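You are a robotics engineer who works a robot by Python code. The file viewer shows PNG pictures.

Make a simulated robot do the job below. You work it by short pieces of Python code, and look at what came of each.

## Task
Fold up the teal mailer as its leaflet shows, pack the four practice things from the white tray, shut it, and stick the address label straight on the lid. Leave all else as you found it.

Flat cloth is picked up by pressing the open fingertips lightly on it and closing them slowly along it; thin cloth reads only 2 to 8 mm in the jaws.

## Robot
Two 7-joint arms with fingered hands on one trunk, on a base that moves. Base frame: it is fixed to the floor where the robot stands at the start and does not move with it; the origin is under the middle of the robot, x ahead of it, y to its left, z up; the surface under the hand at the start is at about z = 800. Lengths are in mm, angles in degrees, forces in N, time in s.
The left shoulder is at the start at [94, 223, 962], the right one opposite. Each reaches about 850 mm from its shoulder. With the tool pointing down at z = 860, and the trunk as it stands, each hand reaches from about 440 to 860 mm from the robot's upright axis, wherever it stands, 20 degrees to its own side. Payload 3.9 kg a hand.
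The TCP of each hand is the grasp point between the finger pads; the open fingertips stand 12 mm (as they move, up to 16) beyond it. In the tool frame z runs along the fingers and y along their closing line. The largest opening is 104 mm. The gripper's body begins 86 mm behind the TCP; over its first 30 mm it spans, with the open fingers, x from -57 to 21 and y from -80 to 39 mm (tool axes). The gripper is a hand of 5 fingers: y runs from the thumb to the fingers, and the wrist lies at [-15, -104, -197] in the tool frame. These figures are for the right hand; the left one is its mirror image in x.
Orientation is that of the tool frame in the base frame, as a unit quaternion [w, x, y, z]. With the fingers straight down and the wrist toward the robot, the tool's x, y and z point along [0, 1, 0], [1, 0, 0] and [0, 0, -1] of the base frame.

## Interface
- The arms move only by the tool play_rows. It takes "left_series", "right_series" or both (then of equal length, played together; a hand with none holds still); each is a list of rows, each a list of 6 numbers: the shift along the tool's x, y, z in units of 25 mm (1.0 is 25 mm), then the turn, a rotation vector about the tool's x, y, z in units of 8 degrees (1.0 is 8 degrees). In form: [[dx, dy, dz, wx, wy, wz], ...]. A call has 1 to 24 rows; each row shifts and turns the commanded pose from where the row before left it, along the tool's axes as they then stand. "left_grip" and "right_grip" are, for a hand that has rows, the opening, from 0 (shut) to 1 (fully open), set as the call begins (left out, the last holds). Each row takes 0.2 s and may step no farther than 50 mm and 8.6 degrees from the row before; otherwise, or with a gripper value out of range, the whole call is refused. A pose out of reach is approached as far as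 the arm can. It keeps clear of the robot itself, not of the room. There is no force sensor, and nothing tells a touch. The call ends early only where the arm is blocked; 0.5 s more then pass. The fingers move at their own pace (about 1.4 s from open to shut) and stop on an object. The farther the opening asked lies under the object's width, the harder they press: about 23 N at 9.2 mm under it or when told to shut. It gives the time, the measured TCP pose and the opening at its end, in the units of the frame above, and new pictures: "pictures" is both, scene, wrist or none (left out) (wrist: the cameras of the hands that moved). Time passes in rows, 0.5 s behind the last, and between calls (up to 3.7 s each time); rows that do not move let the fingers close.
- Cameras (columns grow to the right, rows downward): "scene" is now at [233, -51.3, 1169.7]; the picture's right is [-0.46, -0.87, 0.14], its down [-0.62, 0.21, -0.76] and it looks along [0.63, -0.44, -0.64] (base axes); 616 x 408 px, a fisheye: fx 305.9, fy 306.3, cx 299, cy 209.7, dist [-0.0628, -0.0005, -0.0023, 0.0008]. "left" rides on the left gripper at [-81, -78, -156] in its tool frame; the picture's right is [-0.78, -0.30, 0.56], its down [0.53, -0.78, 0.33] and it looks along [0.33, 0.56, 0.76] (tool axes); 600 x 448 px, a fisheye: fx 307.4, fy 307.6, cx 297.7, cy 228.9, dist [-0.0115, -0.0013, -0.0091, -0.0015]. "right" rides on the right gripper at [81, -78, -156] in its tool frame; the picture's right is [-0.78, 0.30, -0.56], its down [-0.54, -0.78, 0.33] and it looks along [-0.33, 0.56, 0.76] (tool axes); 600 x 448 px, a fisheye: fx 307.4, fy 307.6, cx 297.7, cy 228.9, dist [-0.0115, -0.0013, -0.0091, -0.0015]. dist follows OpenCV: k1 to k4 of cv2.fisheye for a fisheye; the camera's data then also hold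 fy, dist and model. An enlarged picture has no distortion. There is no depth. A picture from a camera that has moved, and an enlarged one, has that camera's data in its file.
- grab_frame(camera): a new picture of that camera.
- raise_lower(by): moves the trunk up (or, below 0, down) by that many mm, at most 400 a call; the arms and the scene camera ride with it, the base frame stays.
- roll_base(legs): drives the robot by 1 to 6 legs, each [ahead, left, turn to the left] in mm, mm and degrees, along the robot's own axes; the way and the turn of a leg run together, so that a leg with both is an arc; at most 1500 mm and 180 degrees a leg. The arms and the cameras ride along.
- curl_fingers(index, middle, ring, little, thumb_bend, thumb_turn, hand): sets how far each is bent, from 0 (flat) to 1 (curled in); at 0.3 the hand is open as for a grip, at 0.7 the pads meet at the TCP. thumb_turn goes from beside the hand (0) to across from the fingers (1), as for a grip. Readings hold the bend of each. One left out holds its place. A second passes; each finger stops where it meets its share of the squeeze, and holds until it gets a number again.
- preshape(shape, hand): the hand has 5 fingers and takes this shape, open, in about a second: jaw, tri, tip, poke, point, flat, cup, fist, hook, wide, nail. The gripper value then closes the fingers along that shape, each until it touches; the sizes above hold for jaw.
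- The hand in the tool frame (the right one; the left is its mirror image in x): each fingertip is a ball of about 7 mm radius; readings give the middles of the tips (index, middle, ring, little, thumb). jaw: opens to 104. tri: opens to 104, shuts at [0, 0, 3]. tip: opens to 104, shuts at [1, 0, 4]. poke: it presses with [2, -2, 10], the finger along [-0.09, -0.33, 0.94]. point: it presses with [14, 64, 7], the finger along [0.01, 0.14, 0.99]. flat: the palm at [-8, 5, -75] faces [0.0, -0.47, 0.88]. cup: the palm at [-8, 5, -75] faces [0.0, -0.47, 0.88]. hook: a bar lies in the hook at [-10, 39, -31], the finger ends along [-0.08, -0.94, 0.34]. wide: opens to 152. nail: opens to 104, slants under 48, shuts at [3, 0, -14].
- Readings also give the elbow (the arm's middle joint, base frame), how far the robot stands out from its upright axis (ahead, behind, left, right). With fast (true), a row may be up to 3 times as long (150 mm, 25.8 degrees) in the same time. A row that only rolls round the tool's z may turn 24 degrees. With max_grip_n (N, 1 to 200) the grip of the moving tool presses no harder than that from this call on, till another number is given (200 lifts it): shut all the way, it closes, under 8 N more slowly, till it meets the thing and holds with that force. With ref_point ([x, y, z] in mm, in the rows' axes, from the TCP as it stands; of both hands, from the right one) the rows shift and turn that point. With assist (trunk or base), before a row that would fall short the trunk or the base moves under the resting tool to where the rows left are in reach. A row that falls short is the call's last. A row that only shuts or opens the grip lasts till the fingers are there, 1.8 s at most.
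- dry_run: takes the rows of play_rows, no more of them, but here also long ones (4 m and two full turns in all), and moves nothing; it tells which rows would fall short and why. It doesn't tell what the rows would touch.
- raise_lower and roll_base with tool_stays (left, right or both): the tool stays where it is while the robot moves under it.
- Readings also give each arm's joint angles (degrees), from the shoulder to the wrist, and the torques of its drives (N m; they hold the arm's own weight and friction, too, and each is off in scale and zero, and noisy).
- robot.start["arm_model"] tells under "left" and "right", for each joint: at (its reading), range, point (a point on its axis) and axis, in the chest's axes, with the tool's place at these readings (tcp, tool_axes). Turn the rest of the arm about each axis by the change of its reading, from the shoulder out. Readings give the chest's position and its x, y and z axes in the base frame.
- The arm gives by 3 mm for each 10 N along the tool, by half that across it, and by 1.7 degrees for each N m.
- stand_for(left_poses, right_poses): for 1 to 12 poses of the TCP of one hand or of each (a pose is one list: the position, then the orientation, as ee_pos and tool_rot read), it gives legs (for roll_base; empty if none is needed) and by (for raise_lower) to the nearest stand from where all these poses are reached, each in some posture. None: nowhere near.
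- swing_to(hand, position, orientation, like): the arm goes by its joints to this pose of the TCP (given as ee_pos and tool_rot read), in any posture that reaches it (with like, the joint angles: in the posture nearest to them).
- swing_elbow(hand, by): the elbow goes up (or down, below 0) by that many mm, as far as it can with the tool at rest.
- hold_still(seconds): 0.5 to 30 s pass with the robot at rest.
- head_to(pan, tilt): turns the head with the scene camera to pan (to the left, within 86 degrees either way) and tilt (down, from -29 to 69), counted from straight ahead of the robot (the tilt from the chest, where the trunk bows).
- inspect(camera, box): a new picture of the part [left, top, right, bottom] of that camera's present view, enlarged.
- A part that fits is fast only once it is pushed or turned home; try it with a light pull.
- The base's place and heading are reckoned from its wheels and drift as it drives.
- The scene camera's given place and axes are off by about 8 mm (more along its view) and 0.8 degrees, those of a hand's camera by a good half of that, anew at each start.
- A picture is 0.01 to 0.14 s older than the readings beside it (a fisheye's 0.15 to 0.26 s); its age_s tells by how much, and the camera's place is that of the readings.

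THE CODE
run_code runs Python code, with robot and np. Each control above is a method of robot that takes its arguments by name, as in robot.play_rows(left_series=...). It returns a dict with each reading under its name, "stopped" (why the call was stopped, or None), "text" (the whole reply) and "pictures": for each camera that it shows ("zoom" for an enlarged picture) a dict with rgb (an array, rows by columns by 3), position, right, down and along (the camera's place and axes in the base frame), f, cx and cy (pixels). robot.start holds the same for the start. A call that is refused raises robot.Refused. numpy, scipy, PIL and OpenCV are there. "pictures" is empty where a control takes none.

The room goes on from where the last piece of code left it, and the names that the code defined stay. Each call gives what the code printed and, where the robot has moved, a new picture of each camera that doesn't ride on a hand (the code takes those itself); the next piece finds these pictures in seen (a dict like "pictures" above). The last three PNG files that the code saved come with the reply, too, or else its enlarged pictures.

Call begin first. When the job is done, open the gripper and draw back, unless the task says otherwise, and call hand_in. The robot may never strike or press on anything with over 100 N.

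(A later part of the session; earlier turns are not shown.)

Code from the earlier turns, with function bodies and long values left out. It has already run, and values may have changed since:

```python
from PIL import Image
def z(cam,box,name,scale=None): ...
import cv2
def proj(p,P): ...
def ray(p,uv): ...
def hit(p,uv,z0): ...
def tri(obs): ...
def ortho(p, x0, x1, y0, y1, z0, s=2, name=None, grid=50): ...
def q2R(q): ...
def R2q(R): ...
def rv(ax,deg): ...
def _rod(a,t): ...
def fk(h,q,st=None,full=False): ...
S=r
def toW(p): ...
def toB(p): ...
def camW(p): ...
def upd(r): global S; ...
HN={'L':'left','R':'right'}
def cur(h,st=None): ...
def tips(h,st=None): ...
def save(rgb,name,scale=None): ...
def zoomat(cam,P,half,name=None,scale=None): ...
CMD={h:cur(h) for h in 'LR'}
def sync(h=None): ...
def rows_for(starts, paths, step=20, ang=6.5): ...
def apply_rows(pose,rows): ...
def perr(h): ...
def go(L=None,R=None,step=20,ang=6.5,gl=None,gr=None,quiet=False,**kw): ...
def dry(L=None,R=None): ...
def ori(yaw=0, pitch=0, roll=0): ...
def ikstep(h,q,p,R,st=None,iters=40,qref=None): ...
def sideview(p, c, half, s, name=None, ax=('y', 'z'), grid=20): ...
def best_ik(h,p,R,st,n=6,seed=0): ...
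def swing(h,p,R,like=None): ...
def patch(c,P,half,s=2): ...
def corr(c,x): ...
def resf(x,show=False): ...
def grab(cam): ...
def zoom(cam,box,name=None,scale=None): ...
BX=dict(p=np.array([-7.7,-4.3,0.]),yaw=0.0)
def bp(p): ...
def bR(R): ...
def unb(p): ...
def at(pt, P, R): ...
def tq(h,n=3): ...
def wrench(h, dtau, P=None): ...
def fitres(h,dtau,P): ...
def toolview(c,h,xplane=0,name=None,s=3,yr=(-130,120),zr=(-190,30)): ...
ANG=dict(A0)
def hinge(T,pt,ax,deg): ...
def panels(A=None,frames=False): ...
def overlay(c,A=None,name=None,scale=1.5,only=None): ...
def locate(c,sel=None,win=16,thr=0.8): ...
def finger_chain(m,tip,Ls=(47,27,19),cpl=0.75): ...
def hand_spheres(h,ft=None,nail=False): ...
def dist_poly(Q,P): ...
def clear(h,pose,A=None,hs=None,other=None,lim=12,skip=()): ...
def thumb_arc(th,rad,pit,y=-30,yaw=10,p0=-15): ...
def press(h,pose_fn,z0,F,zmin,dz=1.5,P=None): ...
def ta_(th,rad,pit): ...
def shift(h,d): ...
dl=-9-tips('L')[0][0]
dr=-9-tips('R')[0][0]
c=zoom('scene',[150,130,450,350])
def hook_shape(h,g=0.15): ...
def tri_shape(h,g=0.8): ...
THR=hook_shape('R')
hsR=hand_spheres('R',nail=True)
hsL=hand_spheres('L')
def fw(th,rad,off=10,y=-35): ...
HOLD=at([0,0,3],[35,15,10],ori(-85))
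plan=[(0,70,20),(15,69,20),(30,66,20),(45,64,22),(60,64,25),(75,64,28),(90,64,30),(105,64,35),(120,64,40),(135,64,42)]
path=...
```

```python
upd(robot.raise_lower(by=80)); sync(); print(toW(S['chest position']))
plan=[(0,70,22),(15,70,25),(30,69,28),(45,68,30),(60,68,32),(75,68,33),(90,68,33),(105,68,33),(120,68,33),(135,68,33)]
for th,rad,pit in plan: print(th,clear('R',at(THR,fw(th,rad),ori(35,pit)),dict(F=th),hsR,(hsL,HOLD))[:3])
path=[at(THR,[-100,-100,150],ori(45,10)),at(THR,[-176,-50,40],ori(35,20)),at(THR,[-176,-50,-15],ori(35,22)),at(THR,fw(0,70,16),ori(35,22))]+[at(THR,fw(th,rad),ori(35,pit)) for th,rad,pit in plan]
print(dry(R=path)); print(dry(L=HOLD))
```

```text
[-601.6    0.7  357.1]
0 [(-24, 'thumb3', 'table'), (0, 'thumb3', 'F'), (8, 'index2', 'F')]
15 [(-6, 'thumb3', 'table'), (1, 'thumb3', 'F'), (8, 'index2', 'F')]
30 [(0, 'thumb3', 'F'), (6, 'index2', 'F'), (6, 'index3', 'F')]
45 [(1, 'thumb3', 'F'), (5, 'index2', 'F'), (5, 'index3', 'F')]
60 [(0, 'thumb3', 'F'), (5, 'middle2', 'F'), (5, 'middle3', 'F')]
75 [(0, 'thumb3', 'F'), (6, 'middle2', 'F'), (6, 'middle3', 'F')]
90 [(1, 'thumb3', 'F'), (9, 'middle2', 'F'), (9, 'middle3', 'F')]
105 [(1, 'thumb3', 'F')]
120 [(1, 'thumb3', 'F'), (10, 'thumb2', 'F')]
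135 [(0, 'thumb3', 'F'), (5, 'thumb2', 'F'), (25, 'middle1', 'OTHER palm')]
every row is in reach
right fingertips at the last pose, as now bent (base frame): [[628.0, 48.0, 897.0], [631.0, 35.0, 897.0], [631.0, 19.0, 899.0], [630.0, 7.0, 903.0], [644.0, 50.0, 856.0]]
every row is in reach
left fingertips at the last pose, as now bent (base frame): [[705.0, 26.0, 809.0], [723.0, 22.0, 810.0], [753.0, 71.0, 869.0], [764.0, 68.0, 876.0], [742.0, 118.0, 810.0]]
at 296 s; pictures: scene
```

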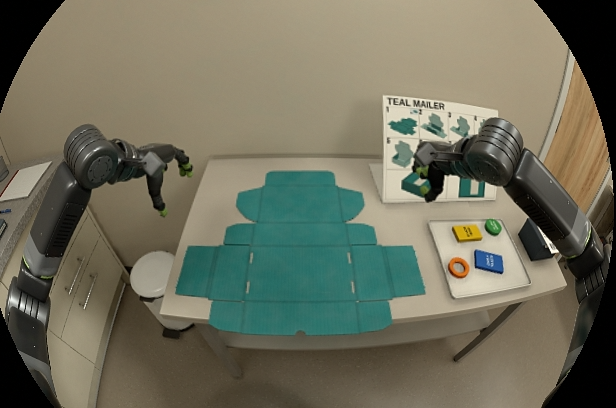

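```python
c=zoom('scene',[150,150,450,370]); locate(c)
go(L=at([0,0,3],[35,15,50],ori(-85)))
zl,tl0=press('L',lambda z_:at([0,0,3],[35,15,z_],ori(-85)),15,12,0)
path=[at(THR,[-100,-100,150],ori(45,10)),at(THR,[-176,-50,40],ori(35,20)),at(THR,[-176,-50,-15],ori(35,22))]
go(R=path); go(R=at(THR,fw(0,70,16),ori(35,22)),step=8)
tr0=tq('R',2)
ims=[zoomat('right',tips('R')[4],90)['rgb']]
for th,rad,pit in plan[:4]:
    go(R=at(THR,fw(th,rad),ori(35,pit)),step=6,quiet=True)
    print(th,unb(tips('R')[4]),wrench('R',tq('R',1)-tr0,tips('R')[4]),S['right_fingertips'][4])
    if th in(15,45): ims.append(zoomat('right',tips('R')[4],90)['rgb'])
save(np.hstack(ims),'a.png',0.9)
overlay(grab('left'),dict(F=45),'b.png',1.8)
```

```text
box [-89.1  -2.7  -0.1] n 21 res 0.69
L at [-53.9  11.4  53.4] err [ 0.2 -0.8  0.4] [ 0.1 -0.3 -0. ] q [ 61.  16. -52.  72.  77. -76. -45.] gap 81.6
L pressed at 3.0 F [-1.8  2.2 14.6] tips [[30.8, -36.4, 10.7], [48.5, -34.1, 11.7], [31.4, 62.3, 11.0]]
R at [-244.6  -45.5  -24.4] err [ 1.7 -2.5 -1.4] [-0.1 -0.2 -0.1] q [ 27.  46. -74. 129. -13. -50.  60.] gap 28.9
R at [-215.8  -29.   -24.1] err [ 1.5 -1.  -1.6] [-0.1 -0.2 -0.1] q [ 31.  42. -73. 124.  -8. -50.  58.] gap 29.2
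0 [-146.6  -36.7  -11. ] [-0.3 -0.1 -0.7] [3.2, -16.3, -15.2]
15 [-145.   -35.9    6.5] [-0.6 -0.5 -2.9] [3.0, -16.2, -13.6]
30 [-141.6  -35.3   22.6] [-1.7 -0.3 -4.1] [3.0, -18.0, -13.0]
45 [-133.   -34.5   37.6] [-5.4 -2.7 -2.8] [4.5, -16.9, -12.9]
at 321 s; pictures: scene, a.png, b.png
```

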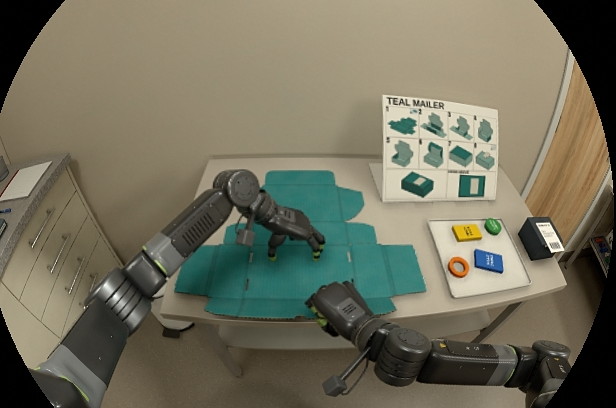

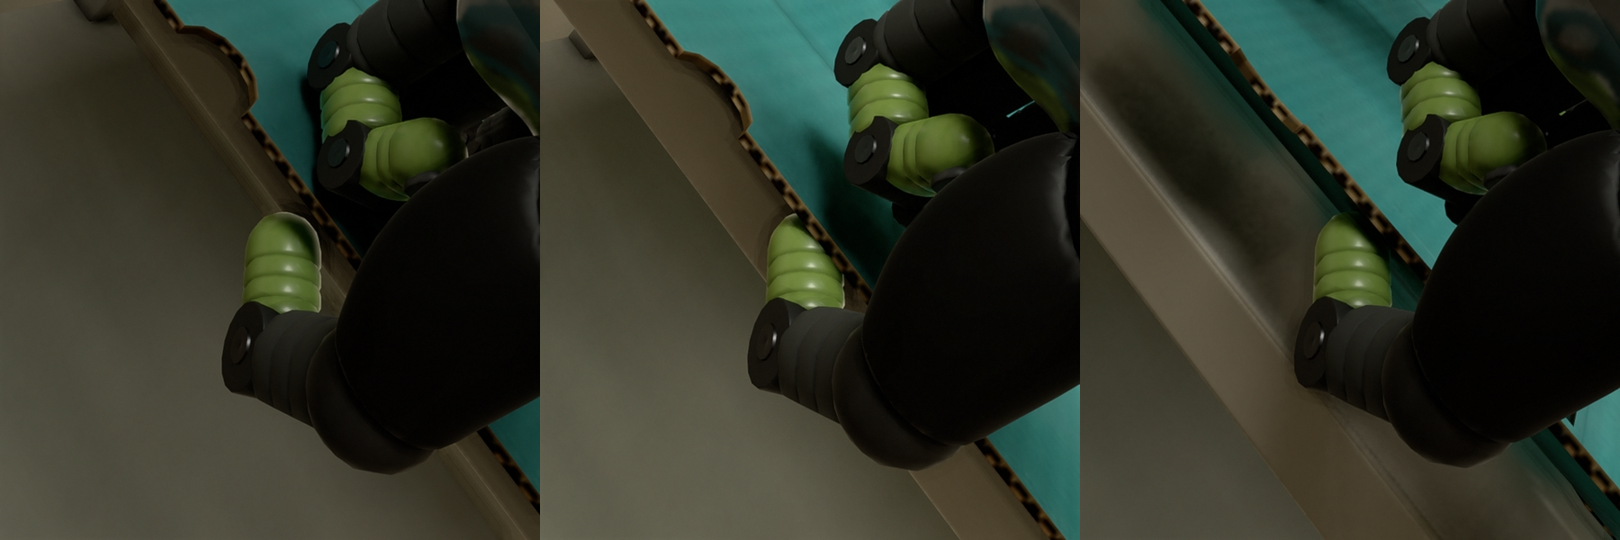

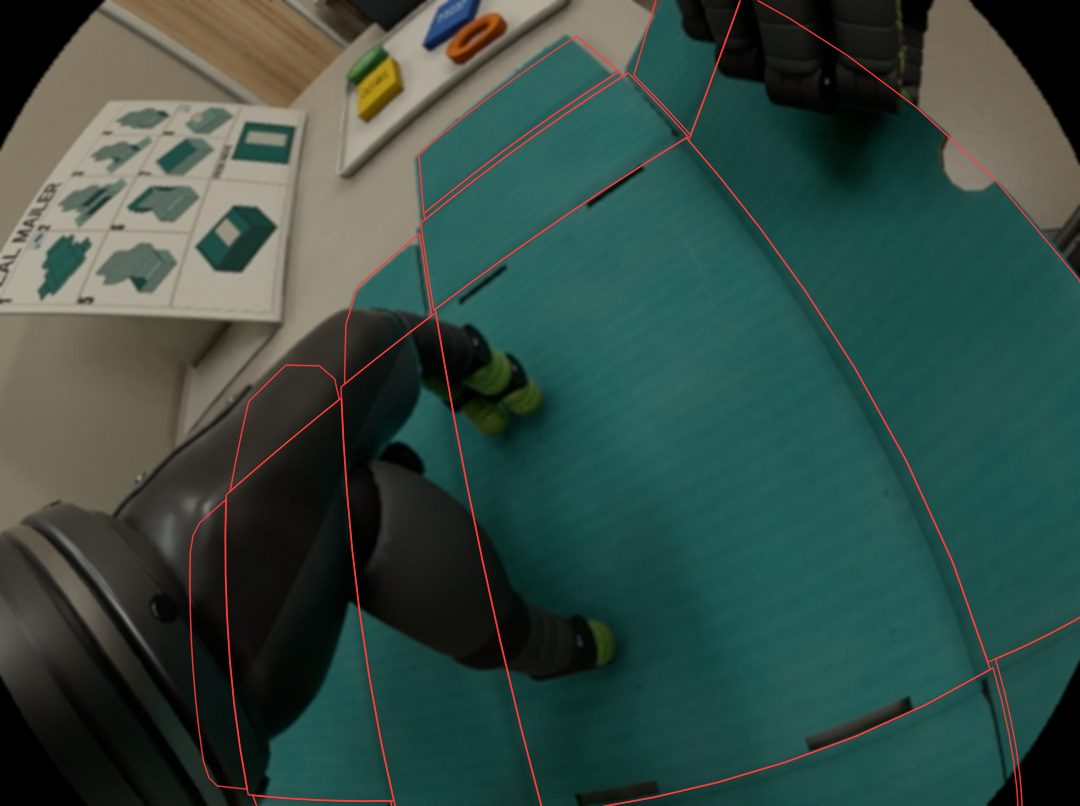

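```python
zl-=3; go(L=at([0,0,3],[35,15,zl],ori(-85)),step=2,quiet=True); print(wrench('L',tq('L',1)-tl0),S['left_fingertips'])
for th,rad,pit in plan[4:8]+[(112,68,33)]:
    go(R=at(THR,fw(th,rad),ori(35,pit)),step=6,quiet=True)
    print(th,unb(tips('R')[4]),wrench('R',tq('R',1)-tr0,tips('R')[4]),S['right_fingertips'][4])
overlay(grab('left'),dict(F=110),'b.png',1.6)
overlay(zoom('scene',[150,150,450,370]),dict(F=110),'a.png',1.6)
```

```text
[ 0.5 -0.  18.4] [[-8.7, 46.3, 4.5], [8.9, 48.0, 4.2], [25.0, -6.6, -56.3], [35.8, -8.1, -62.8], [0.1, -49.3, 2.5]]
60 [-119.7  -34.7   50.9] [-3.9 -0.9 -3.6] [4.5, -17.1, -12.8]
75 [-106.3  -36.7   61.1] [-5.1 -1.2 -3.9] [3.7, -18.3, -13.3]
90 [-87.8 -35.2  65.2] [-6.5 -1.9 -2.2] [3.7, -17.1, -13.0]
105 [-69.3 -36.1  67.5] [-7.8 -1.9 -0.8] [3.7, -17.1, -13.0]
112 [-62.1 -35.5  68.2] [-8.  -2.6 -0.4] [3.7, -15.6, -15.0]
at 330 s; pictures: scene, b.png, a.png
```

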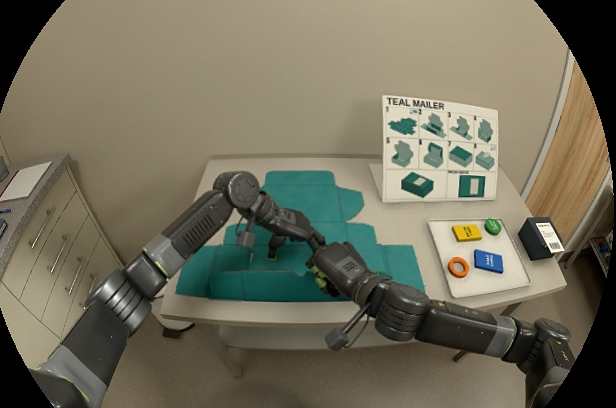

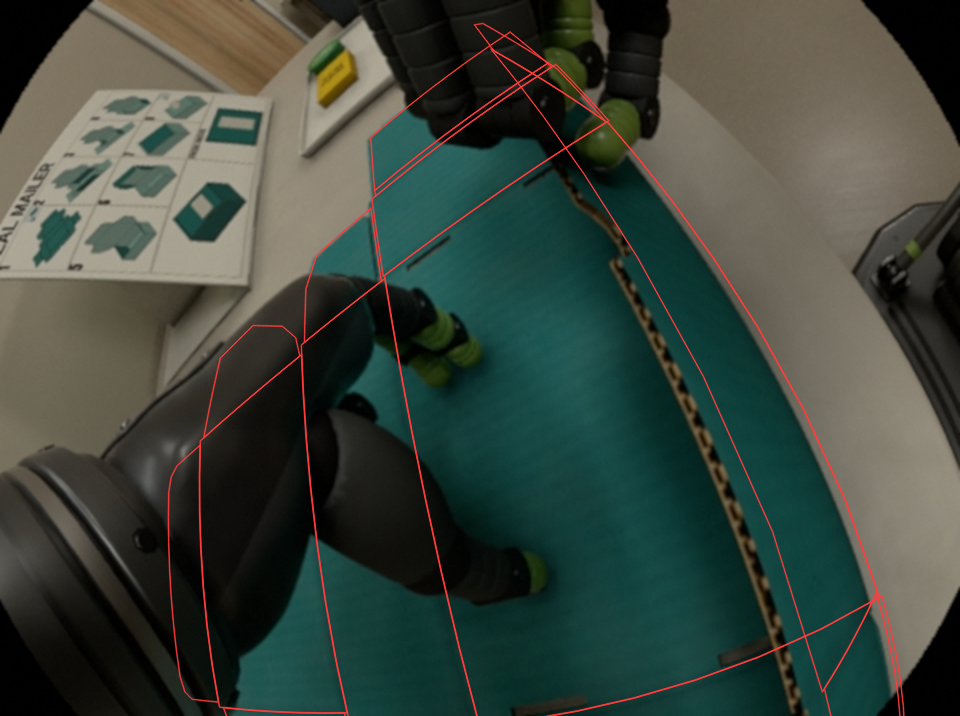

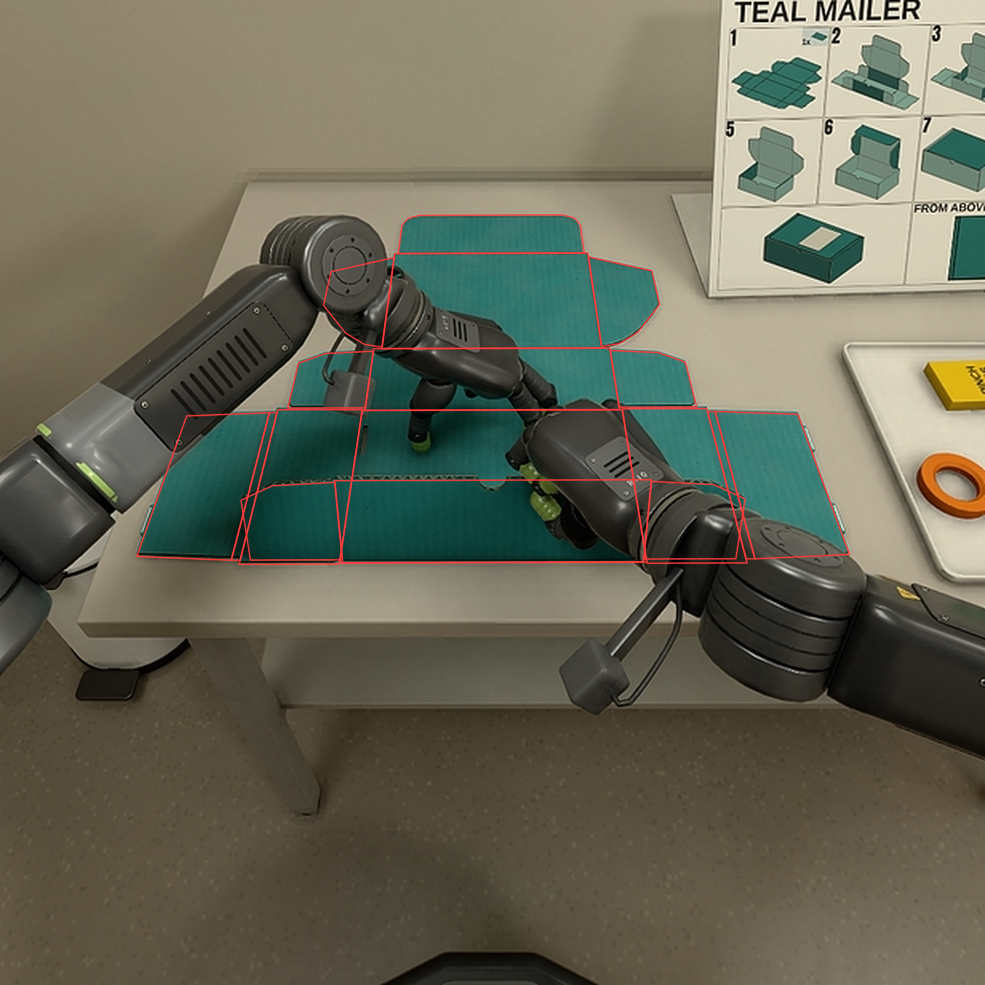

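```python
def fan(c,key,angs,panel=None,name=None,scale=1.6,A=None,edges=None,im=None):
    if im is None: im=np.ascontiguousarray(np.array(Image.fromarray(c['rgb']).resize((int(c['rgb'].shape[1]*scale),int(c['rgb'].shape[0]*scale)),Image.LANCZOS)))
    cols=[(255,60,60),(255,200,0),(255,255,255),(255,0,255),(80,160,255)]
    for k,an in enumerate(angs):
        P=panels({**(A or {}),key:an})[panel or key]; P=np.array([bp(p) for p in P])
        for i in (edges or [1]):
            Q=np.linspace(P[i],P[(i+1)%len(P)],12); uv=(proj(c,Q)+0.5)*scale-0.5
            for q in uv: cv2.circle(im,(int(round(q[0])),int(round(q[1]))),1,cols[k%5],-1)
        cv2.putText(im,str(an),(int(uv[8][0])+3,int(uv[8][1])),0,0.4,cols[k%5],1)
    if name: save(im,name)
    return im
for th in (100,88,76,64,52):
    go(R=at(THR,fw(th,68),ori(35,33)),step=6,quiet=True)
    print(th,unb(tips('R')[4]),wrench('R',tq('R',1)-tr0,tips('R')[4]))
fan(grab('left'),'F',[50,60,70,80,90,100],name='a.png',scale=2)
fan(zoom('scene',[220,220,380,350]),'F',[50,60,70,80,90,100],name='b.png')
```

```text
100 [-73.9 -36.7  69.3] [-3.9  0.5 -0.7]
88 [-88.6 -34.7  68.7] [-5.3 -2.   0. ]
76 [-102.3  -35.9   64.1] [-2.5 -1.  -0.7]
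64 [-113.3  -36.6   57.3] [-1.9 -1.2 -0.9]
52 [-125.5  -36.    48.2] [0.2 1.8 0.3]
at 338 s; pictures: scene, a.png, b.png
```

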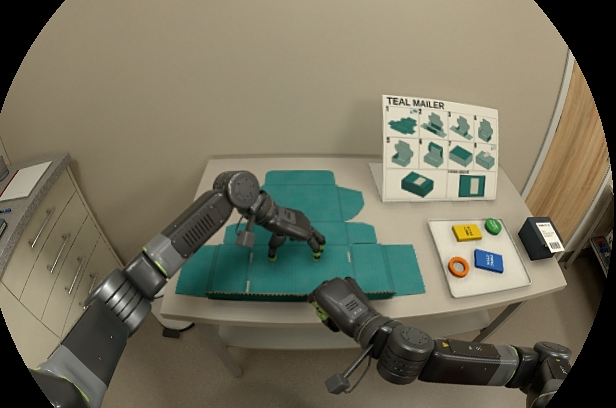

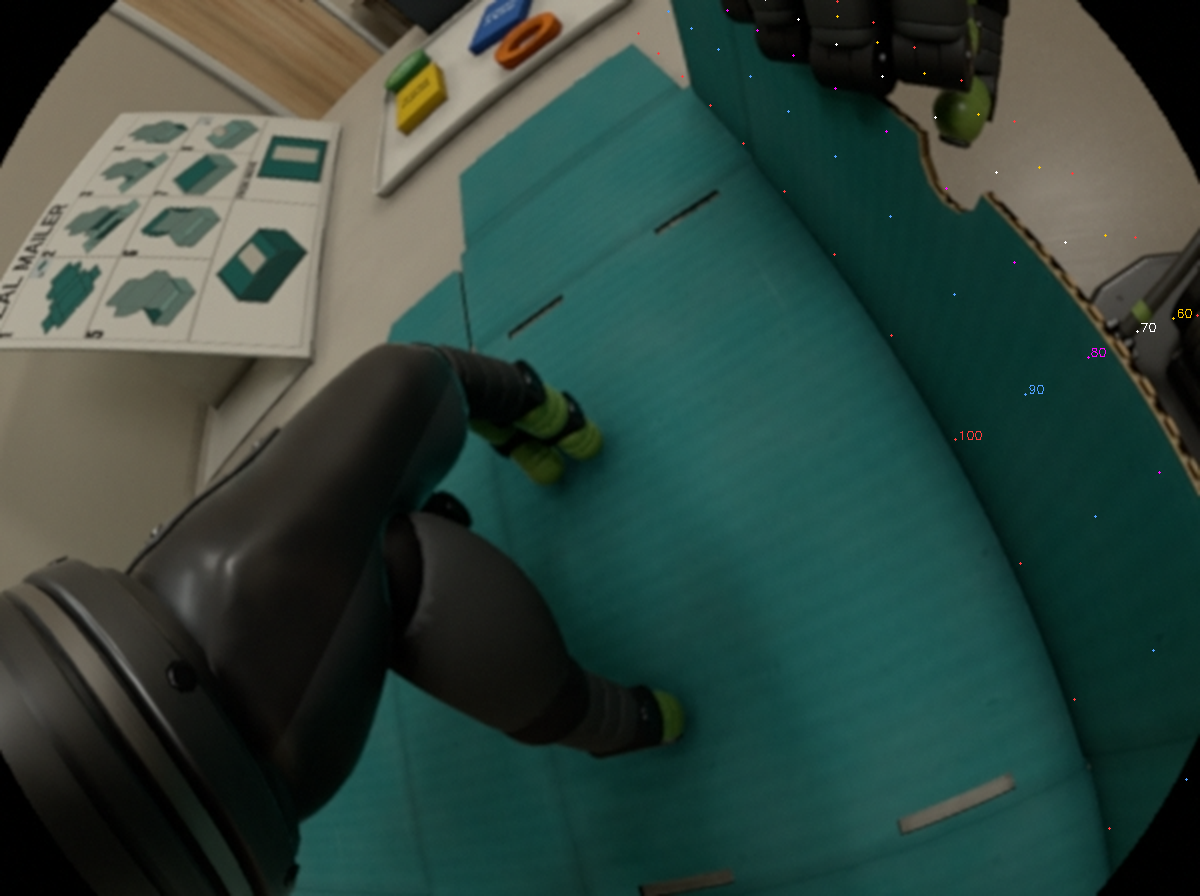

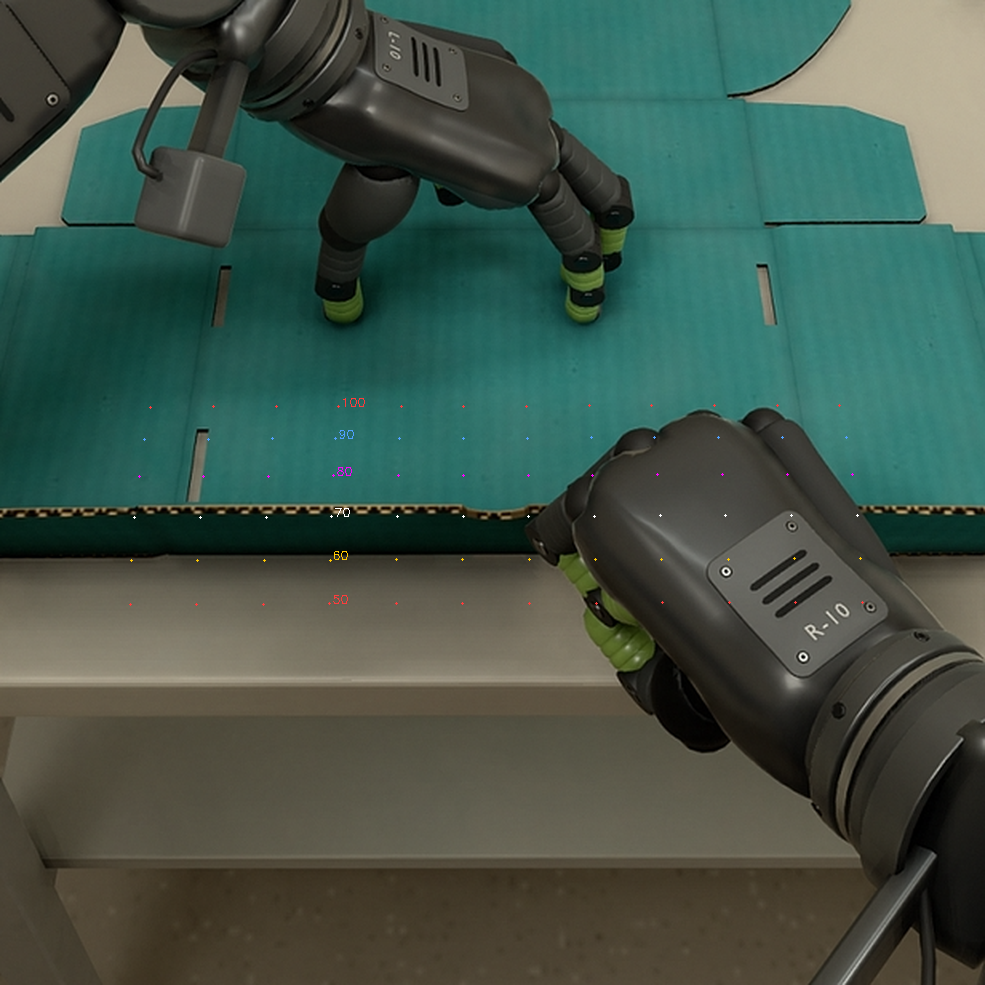

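```python
go(R=[at(THR,fw(th,68),ori(35,33)) for th in (65,80,95,110,120,131)],step=6)
print(unb(tips('R')[4]),wrench('R',tq('R',2)-tr0,tips('R')[4]))
a1=fan(zoom('scene',[220,220,380,350]),'F',[120,130,140],scale=1.3)
go(R=[at(THR,fw(th,rad),ori(35,33)) for th,rad in ((120,69),(110,70),(100,71),(90,72),(82,74),(78,85),(78,110))],step=6)
a2=fan(zoom('scene',[220,220,380,350]),'F',[70,80,90,100],scale=1.3)
save(np.hstack([a1,a2]),'a.png')
fan(grab('left'),'F',[70,80,90,100],name='b.png',scale=1.6)
```

```text
R at [-110.   -29.6   57. ] err [-0.7 -1.9  1.5] [ 0.  -0.4 -0. ] q [ 42.  41. -68. 117.  -2. -39.  57.] gap 29.6
[-41.7 -35.7  60.6] [-8.9 -2.3  0.1]
R at [-178.5  -31.4  101.2] err [ 0.4 -3.9 -1.9] [-0.1 -0.4 -0.2] q [ 40.  45. -67. 134.  -2. -52.  57.] gap 29.8
at 347 s; pictures: scene, a.png, b.png
```

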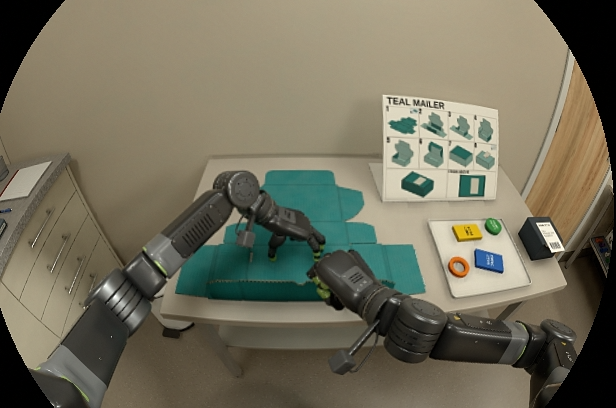

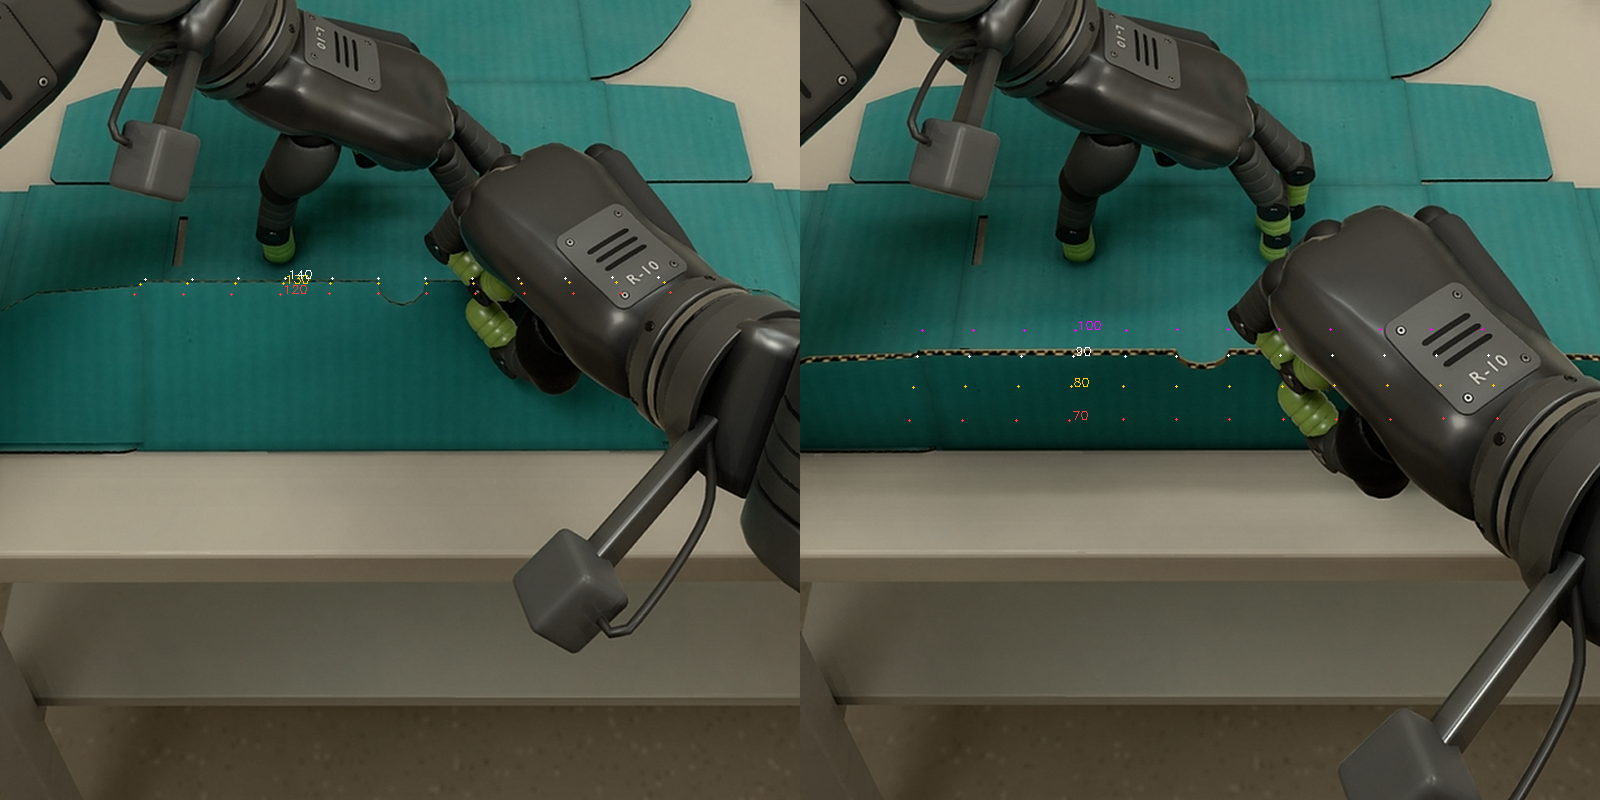

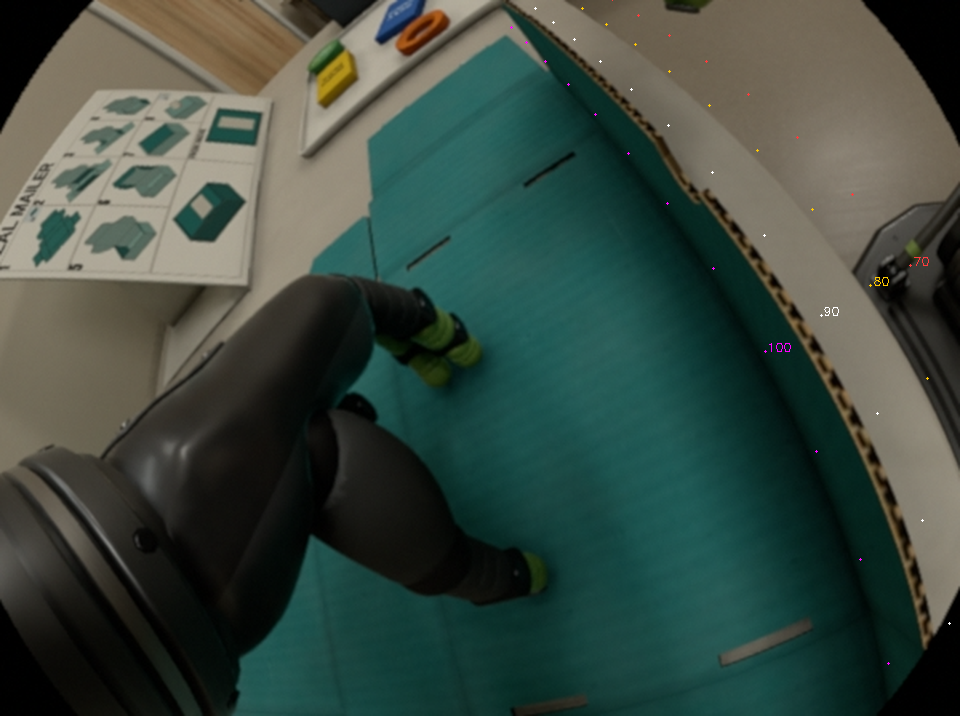

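```python
ANG['F']=92
go(R=(bp([-40,-200,200]),ori(50,10)),L=[shift('L',[0,0,30]),(bp([60,100,200]),ori(-90,0))])
upd(robot.raise_lower(by=-80)); sync()
upd(robot.roll_base(legs=[[60,0,0]])); sync(); print(toW(S['chest position']))
go(L=(bp([60,60,250]),rv([0,1,0],30)@ori(-90,0)),R=(bp([0,-220,200]),ori(50,0)))
upd(robot.preshape(shape='point',hand='left')); upd(robot.hold_still(seconds=1)); print(S['left_fingertips'],S['left_bend'])
c=zoomat('scene',CMD['L'][0]+CMD['L'][1]@[0,10,-60],110); i1=toolview(c,'L',-10)
upd(robot.curl_fingers(index=0.0,hand='left')); upd(robot.hold_still(seconds=1)); print(S['left_fingertips'],S['left_bend'])
c=zoomat('scene',CMD['L'][0]+CMD['L'][1]@[0,10,-60],110); i2=toolview(c,'L',-10)
save(np.hstack([i1,i2]),'a.png')
```

```text
L at [-29.6  95.8 200.4] err [-0.8 -1.3  0.4] [ 0.2 -0.4 -0. ] q [ 76.  21. -46.  66.  88. -94. -51.] gap 83.3
R at [-130.  -203.2  198.6] err [-0.4 -0.6 -1.4] [ 0.  -0.6 -0.1] q [ 78.  69. -68. 117.  91. -52.  -4.] gap 29.8
[-516.2    0.3  274.4]
L at [-28.   58.6 248. ] err [ 0.9  1.5 -2. ] [ 0.2  0.1 -0. ] q [  98.   15.  -54.   54.  116. -110.  -26.] gap 83.3
R at [ -89.3 -223.   201. ] err [ 0.3 -0.3  1. ] [-0.2  0.  -0. ] q [ 80.  60. -40. 116.  94. -87.   3.] gap 29.8
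[[-13.6, 63.0, -0.8], [8.7, -7.1, -57.4], [24.8, -8.2, -61.5], [37.1, -10.4, -66.7], [-18.3, 31.2, -26.9]] [0.29, 1.0, 1.0, 1.0, 0.99, 0.87]
[[-11.1, 95.9, -24.8], [8.7, -7.1, -57.4], [24.8, -8.2, -61.5], [36.5, -9.7, -66.4], [-18.3, 31.2, -26.9]] [0.01, 1.0, 1.0, 1.0, 0.99, 0.87]
at 362 s; pictures: scene, a.png
```

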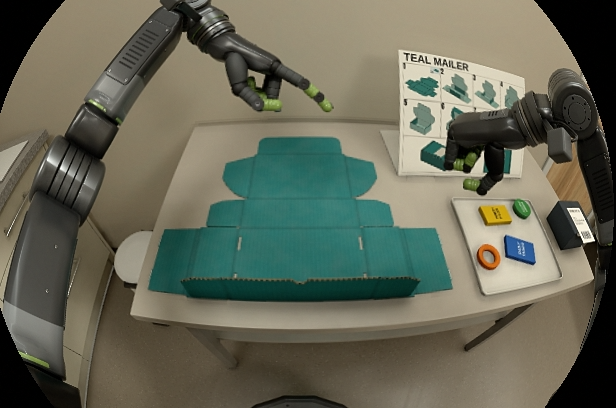

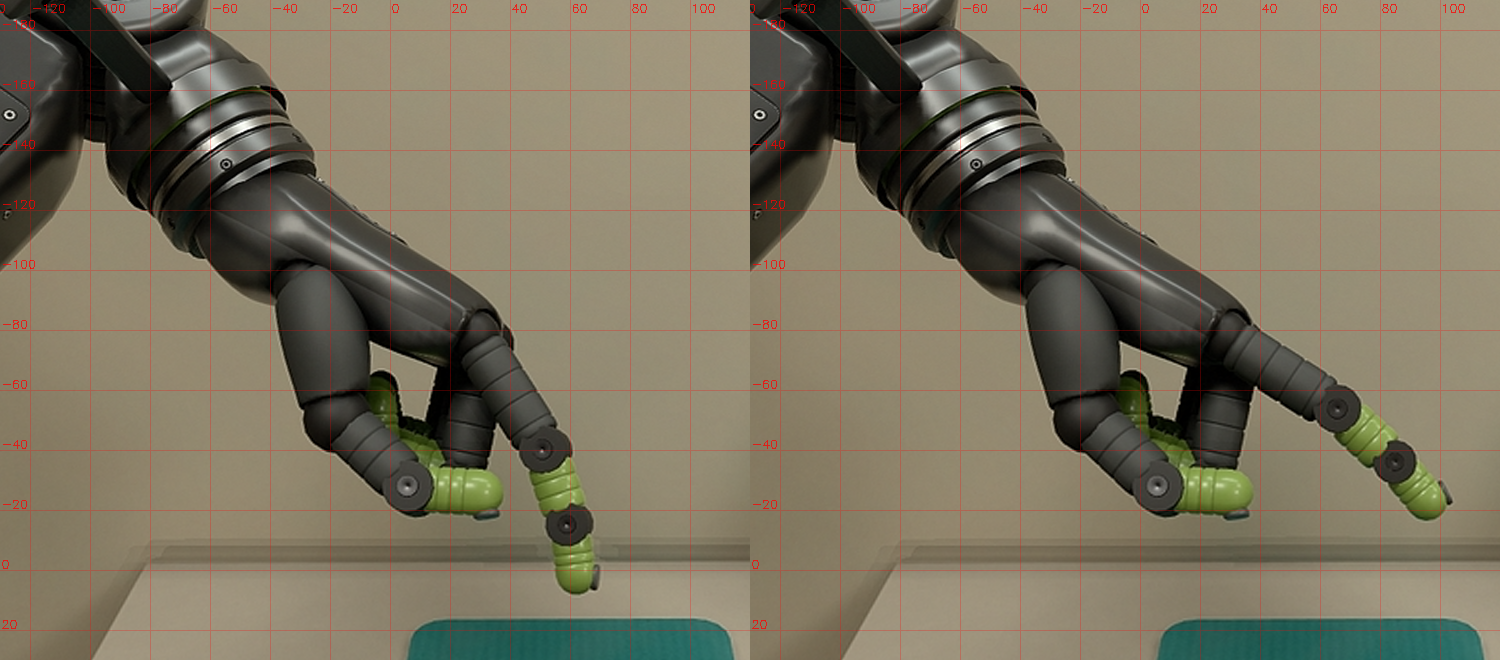

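```python
def draw_hand(c,h,hs,scale=1.3,pose=None):
    im=np.ascontiguousarray(np.array(Image.fromarray(c['rgb']).resize((int(c['rgb'].shape[1]*scale),int(c['rgb'].shape[0]*scale)),Image.LANCZOS)))
    p,R=pose or cur(h); Q=hs[0]@R.T+p; uv=proj(c,Q)*scale; dep=(Q-c['position'])@c['along']
    for k in range(0,len(Q),2): cv2.circle(im,(int(uv[k,0]),int(uv[k,1])),int(hs[1][k]*c['f']*scale/dep[k]),(255,80,80),1)
    return im
upd(robot.preshape(shape='flat',hand='left')); upd(robot.hold_still(seconds=2)); print(S['left_fingertips'],S['left_bend'])
c=zoomat('scene',CMD['L'][0]+CMD['L'][1]@[0,10,-70],110); i1=toolview(c,'L',-10); i2=draw_hand(c,'L',hand_spheres('L'),660/616+0.001)[:660]
go(L=(bp([120,140,130]),ori(-55,22)))
c=zoomat('scene',CMD['L'][0]+CMD['L'][1]@[0,10,-70],80); i3=draw_hand(c,'L',hand_spheres('L'),660/616+0.001)[:660]
save(np.hstack([i1,i2,i3]),'a.png')
```

```text
[[-11.1, 95.9, -24.8], [11.9, 105.9, -19.6], [32.8, 96.7, -23.8], [54.1, 74.5, -36.2], [-41.1, 55.8, -46.4]] [0.01, 0.0, 0.0, 0.01, 0.7, 0.0]
L at [ 31.8 140.2 127.7] err [ 0.6  3.2 -2.3] [ 0.2  0.  -0. ] q [ 67.  49. -47. 102.  87. -54. -15.] gap 96.1
at 367 s; pictures: scene
```

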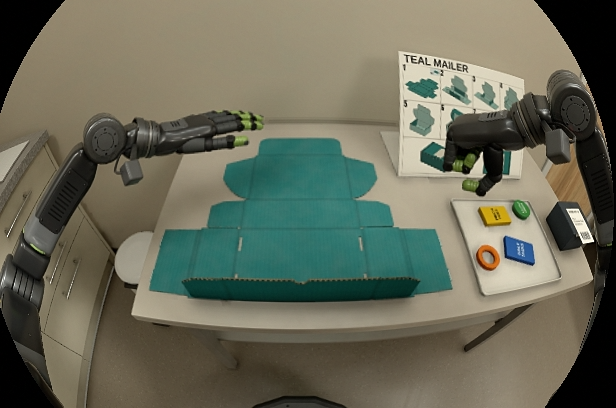

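```python
print(i1.shape,i2.shape,i3.shape)
save(np.hstack([i1,i2,i3]),'hands.png')
```

```text
(660, 750, 3) (660, 660, 3) (660, 660, 3)
at 367 s; pictures: none, as the robot has not moved
```

```python
save(np.hstack([i1,i2,i3]),'a.png',0.85)
```

```text
at 367 s; pictures: a.png
```

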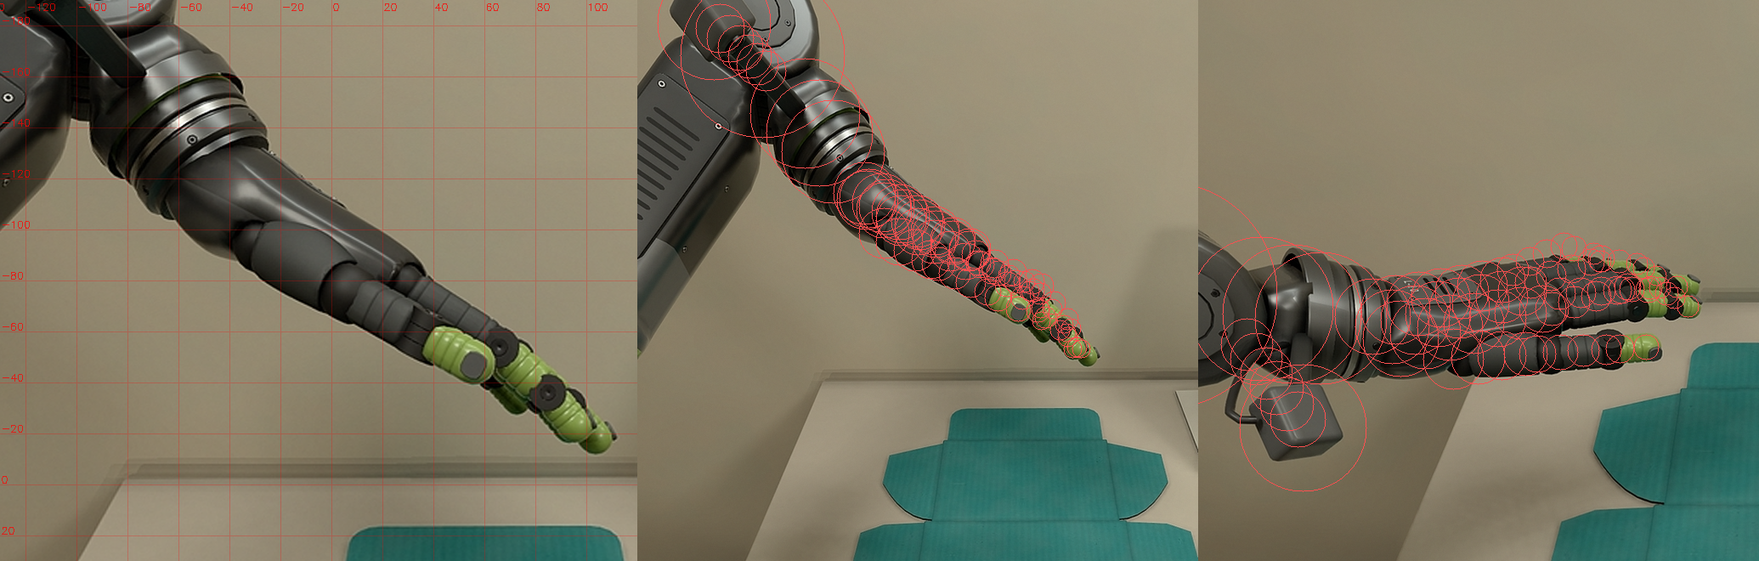

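```python
go(L=(bp([150,260,120]),ori(-55,22)))
c=zoom('scene',[140,120,460,340]); locate(c,sel=lambda P:P[0]>0)
tri_shape('R',0.45)
Rp=ori(0,5)
path=[(bp([-74,30,150]),bR(Rp)),(bp([-74,55,110]),bR(Rp)),(bp([-74,55,62]),bR(Rp))]
print(dry(R=path+[(bp([-74,55,150]),bR(Rp))]))
print(clear('R',path[-1]))
hsL=hand_spheres('L'); TIL=np.array(S['left_fingertips'][0])
print(dry(L=[at(TIL,[215,200,12],ori(-55,24)),at(TIL,[245,155,12],ori(-55,24))]))
overlay(c,name='a.png')
```

```text
L at [ 62.8 260.1 116.7] err [ 1.3  3.1 -3.3] [ 0.1  0.1 -0. ] q [ 64.  54. -39.  85. 103. -61. -40.] gap 96.1
box [-87.5  -2.2   0.1] n 12 res 0.21
every row is in reach
right fingertips at the last pose, as now bent (base frame): [[673.0, 145.0, 948.0], [666.0, 128.0, 948.0], [622.0, 129.0, 1004.0], [616.0, 118.0, 1010.0], [612.0, 159.0, 944.0]]
[(10, 'ring2', 'F'), (11, 'ring3', 'F')]
every row is in reach
left fingertips at the last pose, as now bent (base frame): [[975.0, 127.0, 811.0], [999.0, 122.0, 810.0], [1018.0, 137.0, 810.0], [1033.0, 166.0, 812.0], [935.0, 164.0, 814.0]]
at 373 s; pictures: scene, a.png
```

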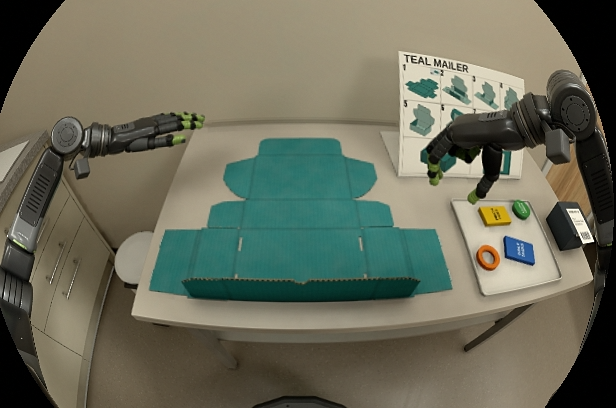

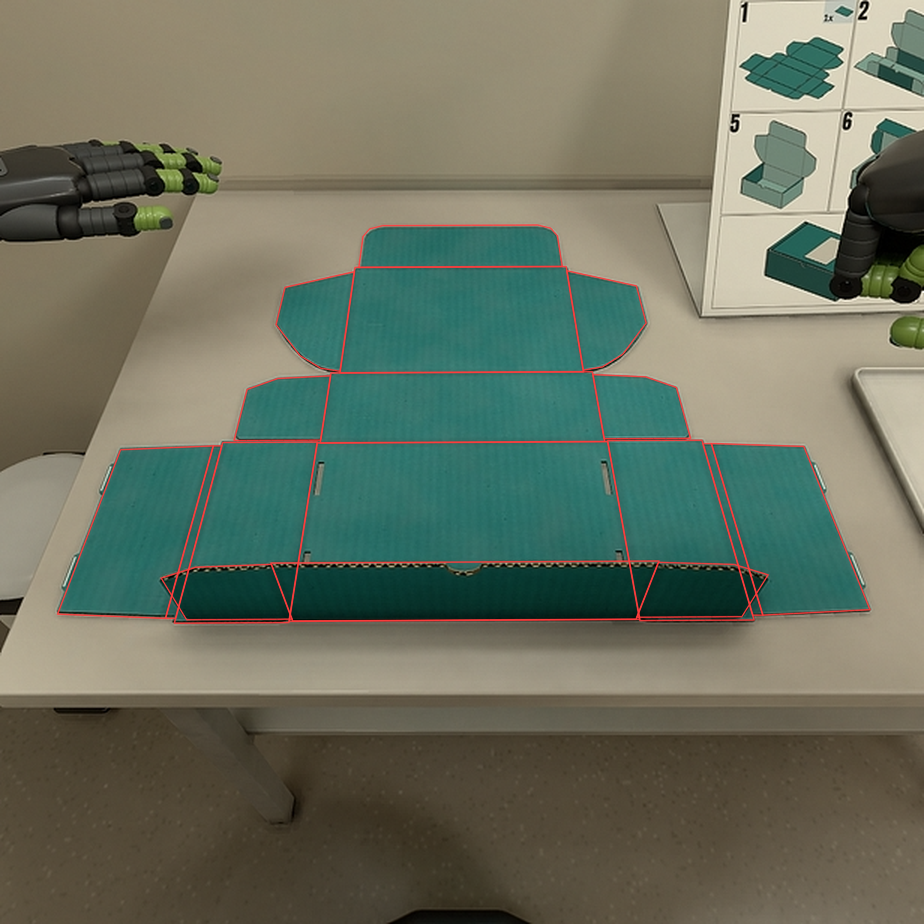

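```python
ANG['F']=90
Rp=ori(0,3)
go(R=[(bp([-75,30,150]),bR(Rp)),(bp([-75,80,110]),bR(Rp)),(bp([-75,80,64]),bR(Rp))])
go(R=[CMD['R']]*7,gr=0.0,max_grip_n=14); print(S['right_fingertips'])
go(R=shift('R',[3,0,60]),step=8)
save(np.hstack([zoom('scene',[140,120,460,340])['rgb'][:600,:600],zoomat('left',bp([230,150,10]),130)['rgb']]),'a.png',1.4)
```

```text
R at [-159.6   77.3   62.4] err [ 3.  -0.4 -1.6] [-0.3  0.1 -0.1] q [ 109.    1. -100.  120.   60.  -96.  120.] gap 43.8
R at [-159.6   77.2   62.4] err [ 3.1 -0.5 -1.6] [-0.3  0.1 -0.1] q [ 109.    1. -100.  120.   60.  -96.  120.] gap 0.0
[[9.3, 6.0, 4.2], [-9.8, 7.0, 4.3], [-24.8, -5.7, -65.3], [-36.9, -7.0, -69.9], [0.0, -6.0, 3.3]]
R at [-158.    77.9  125.6] err [1.6 0.2 1.6] [-0.1  0.2 -0.1] q [114.   3. -92. 119.  67. -99. 116.] gap 0.0
at 383 s; pictures: scene, a.png
```

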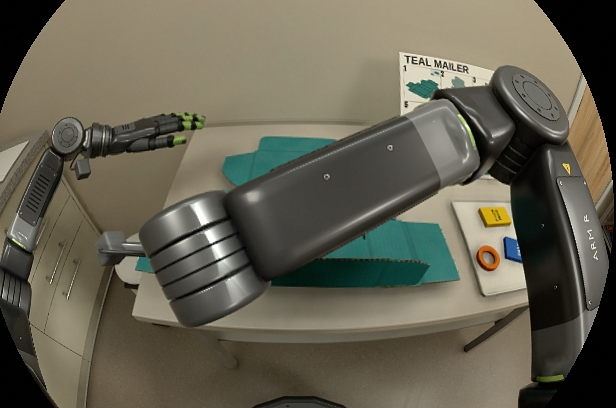

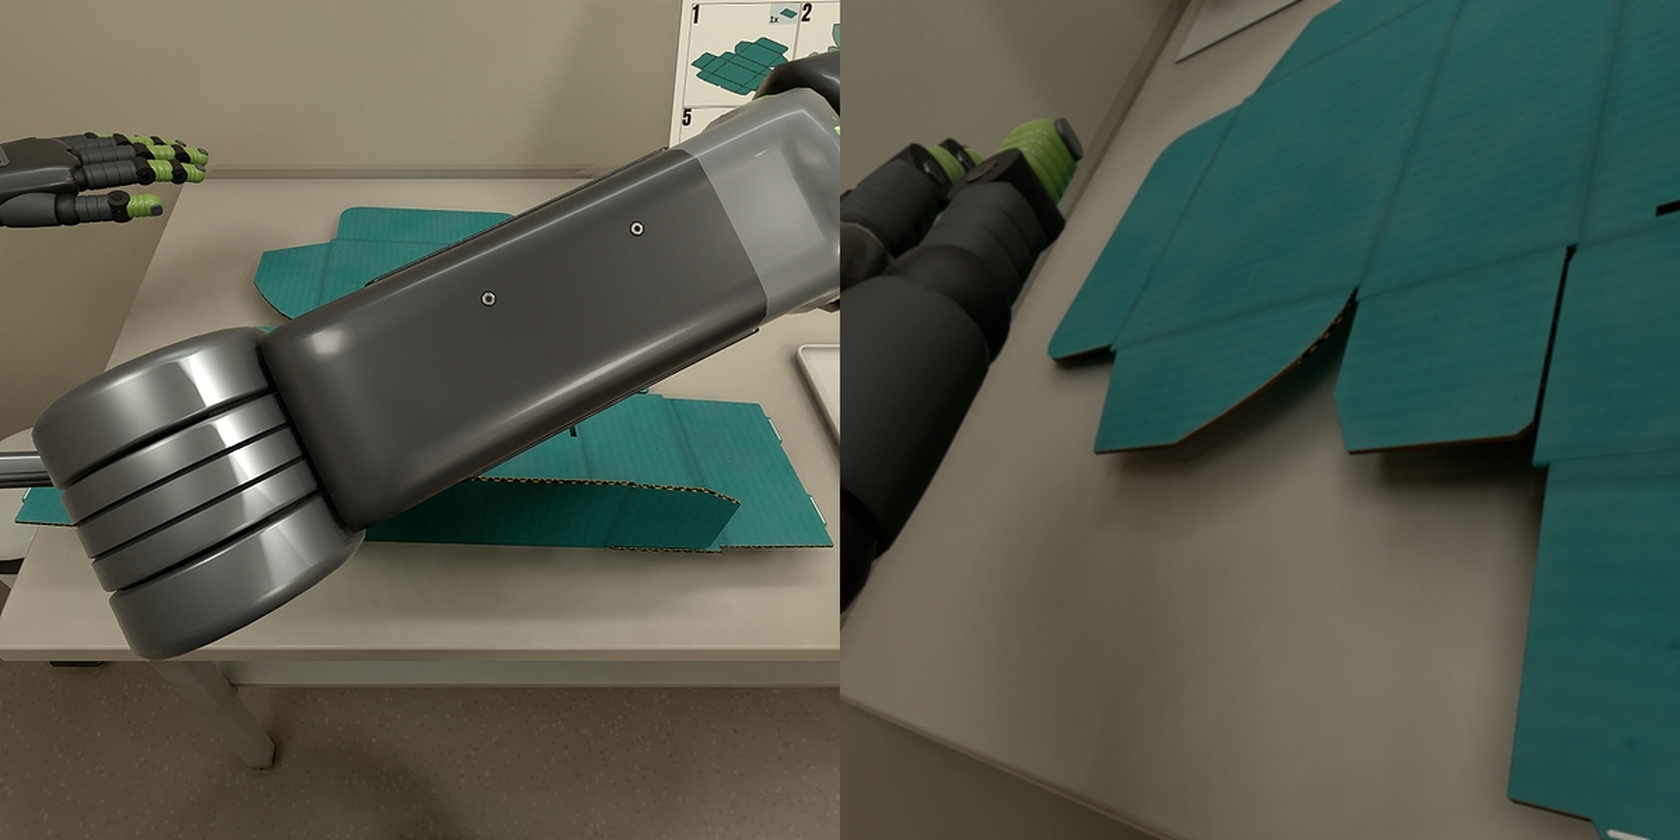

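```python
cs=zoom('scene',[140,120,460,340]); cl=zoomat('left',bp([230,150,10]),130)
for s_,l_ in(((262,252),(255,452)),((254,285),(336,443))):
    X,res=tri([(cs,np.array(s_)/1.4),(cl,np.array(l_)/1.4)]); print(unb(X),res)
go(R=(CMD['R'][0]+[0,0,8],rv([1,0,0],5)@CMD['R'][1]),step=5,ang=2)
cs=zoom('scene',[170,130,330,290]); cl=zoomat('left',bp([230,150,10]),130)
save(np.hstack([cs['rgb'][:600,:600],cl['rgb']]),'a.png',1.4)
```

```text
[278.1 179.6  22.5] [0.1 0.1]
[226.3 179.1  24.3] [2. 2.]
R at [-157.9   78.5  132.5] err [1.7 0.7 0.5] [-0.3  0.4 -0.2] q [113.   6. -91. 122.  66. -97. 117.] gap 0.0
at 384 s; pictures: scene, a.png
```

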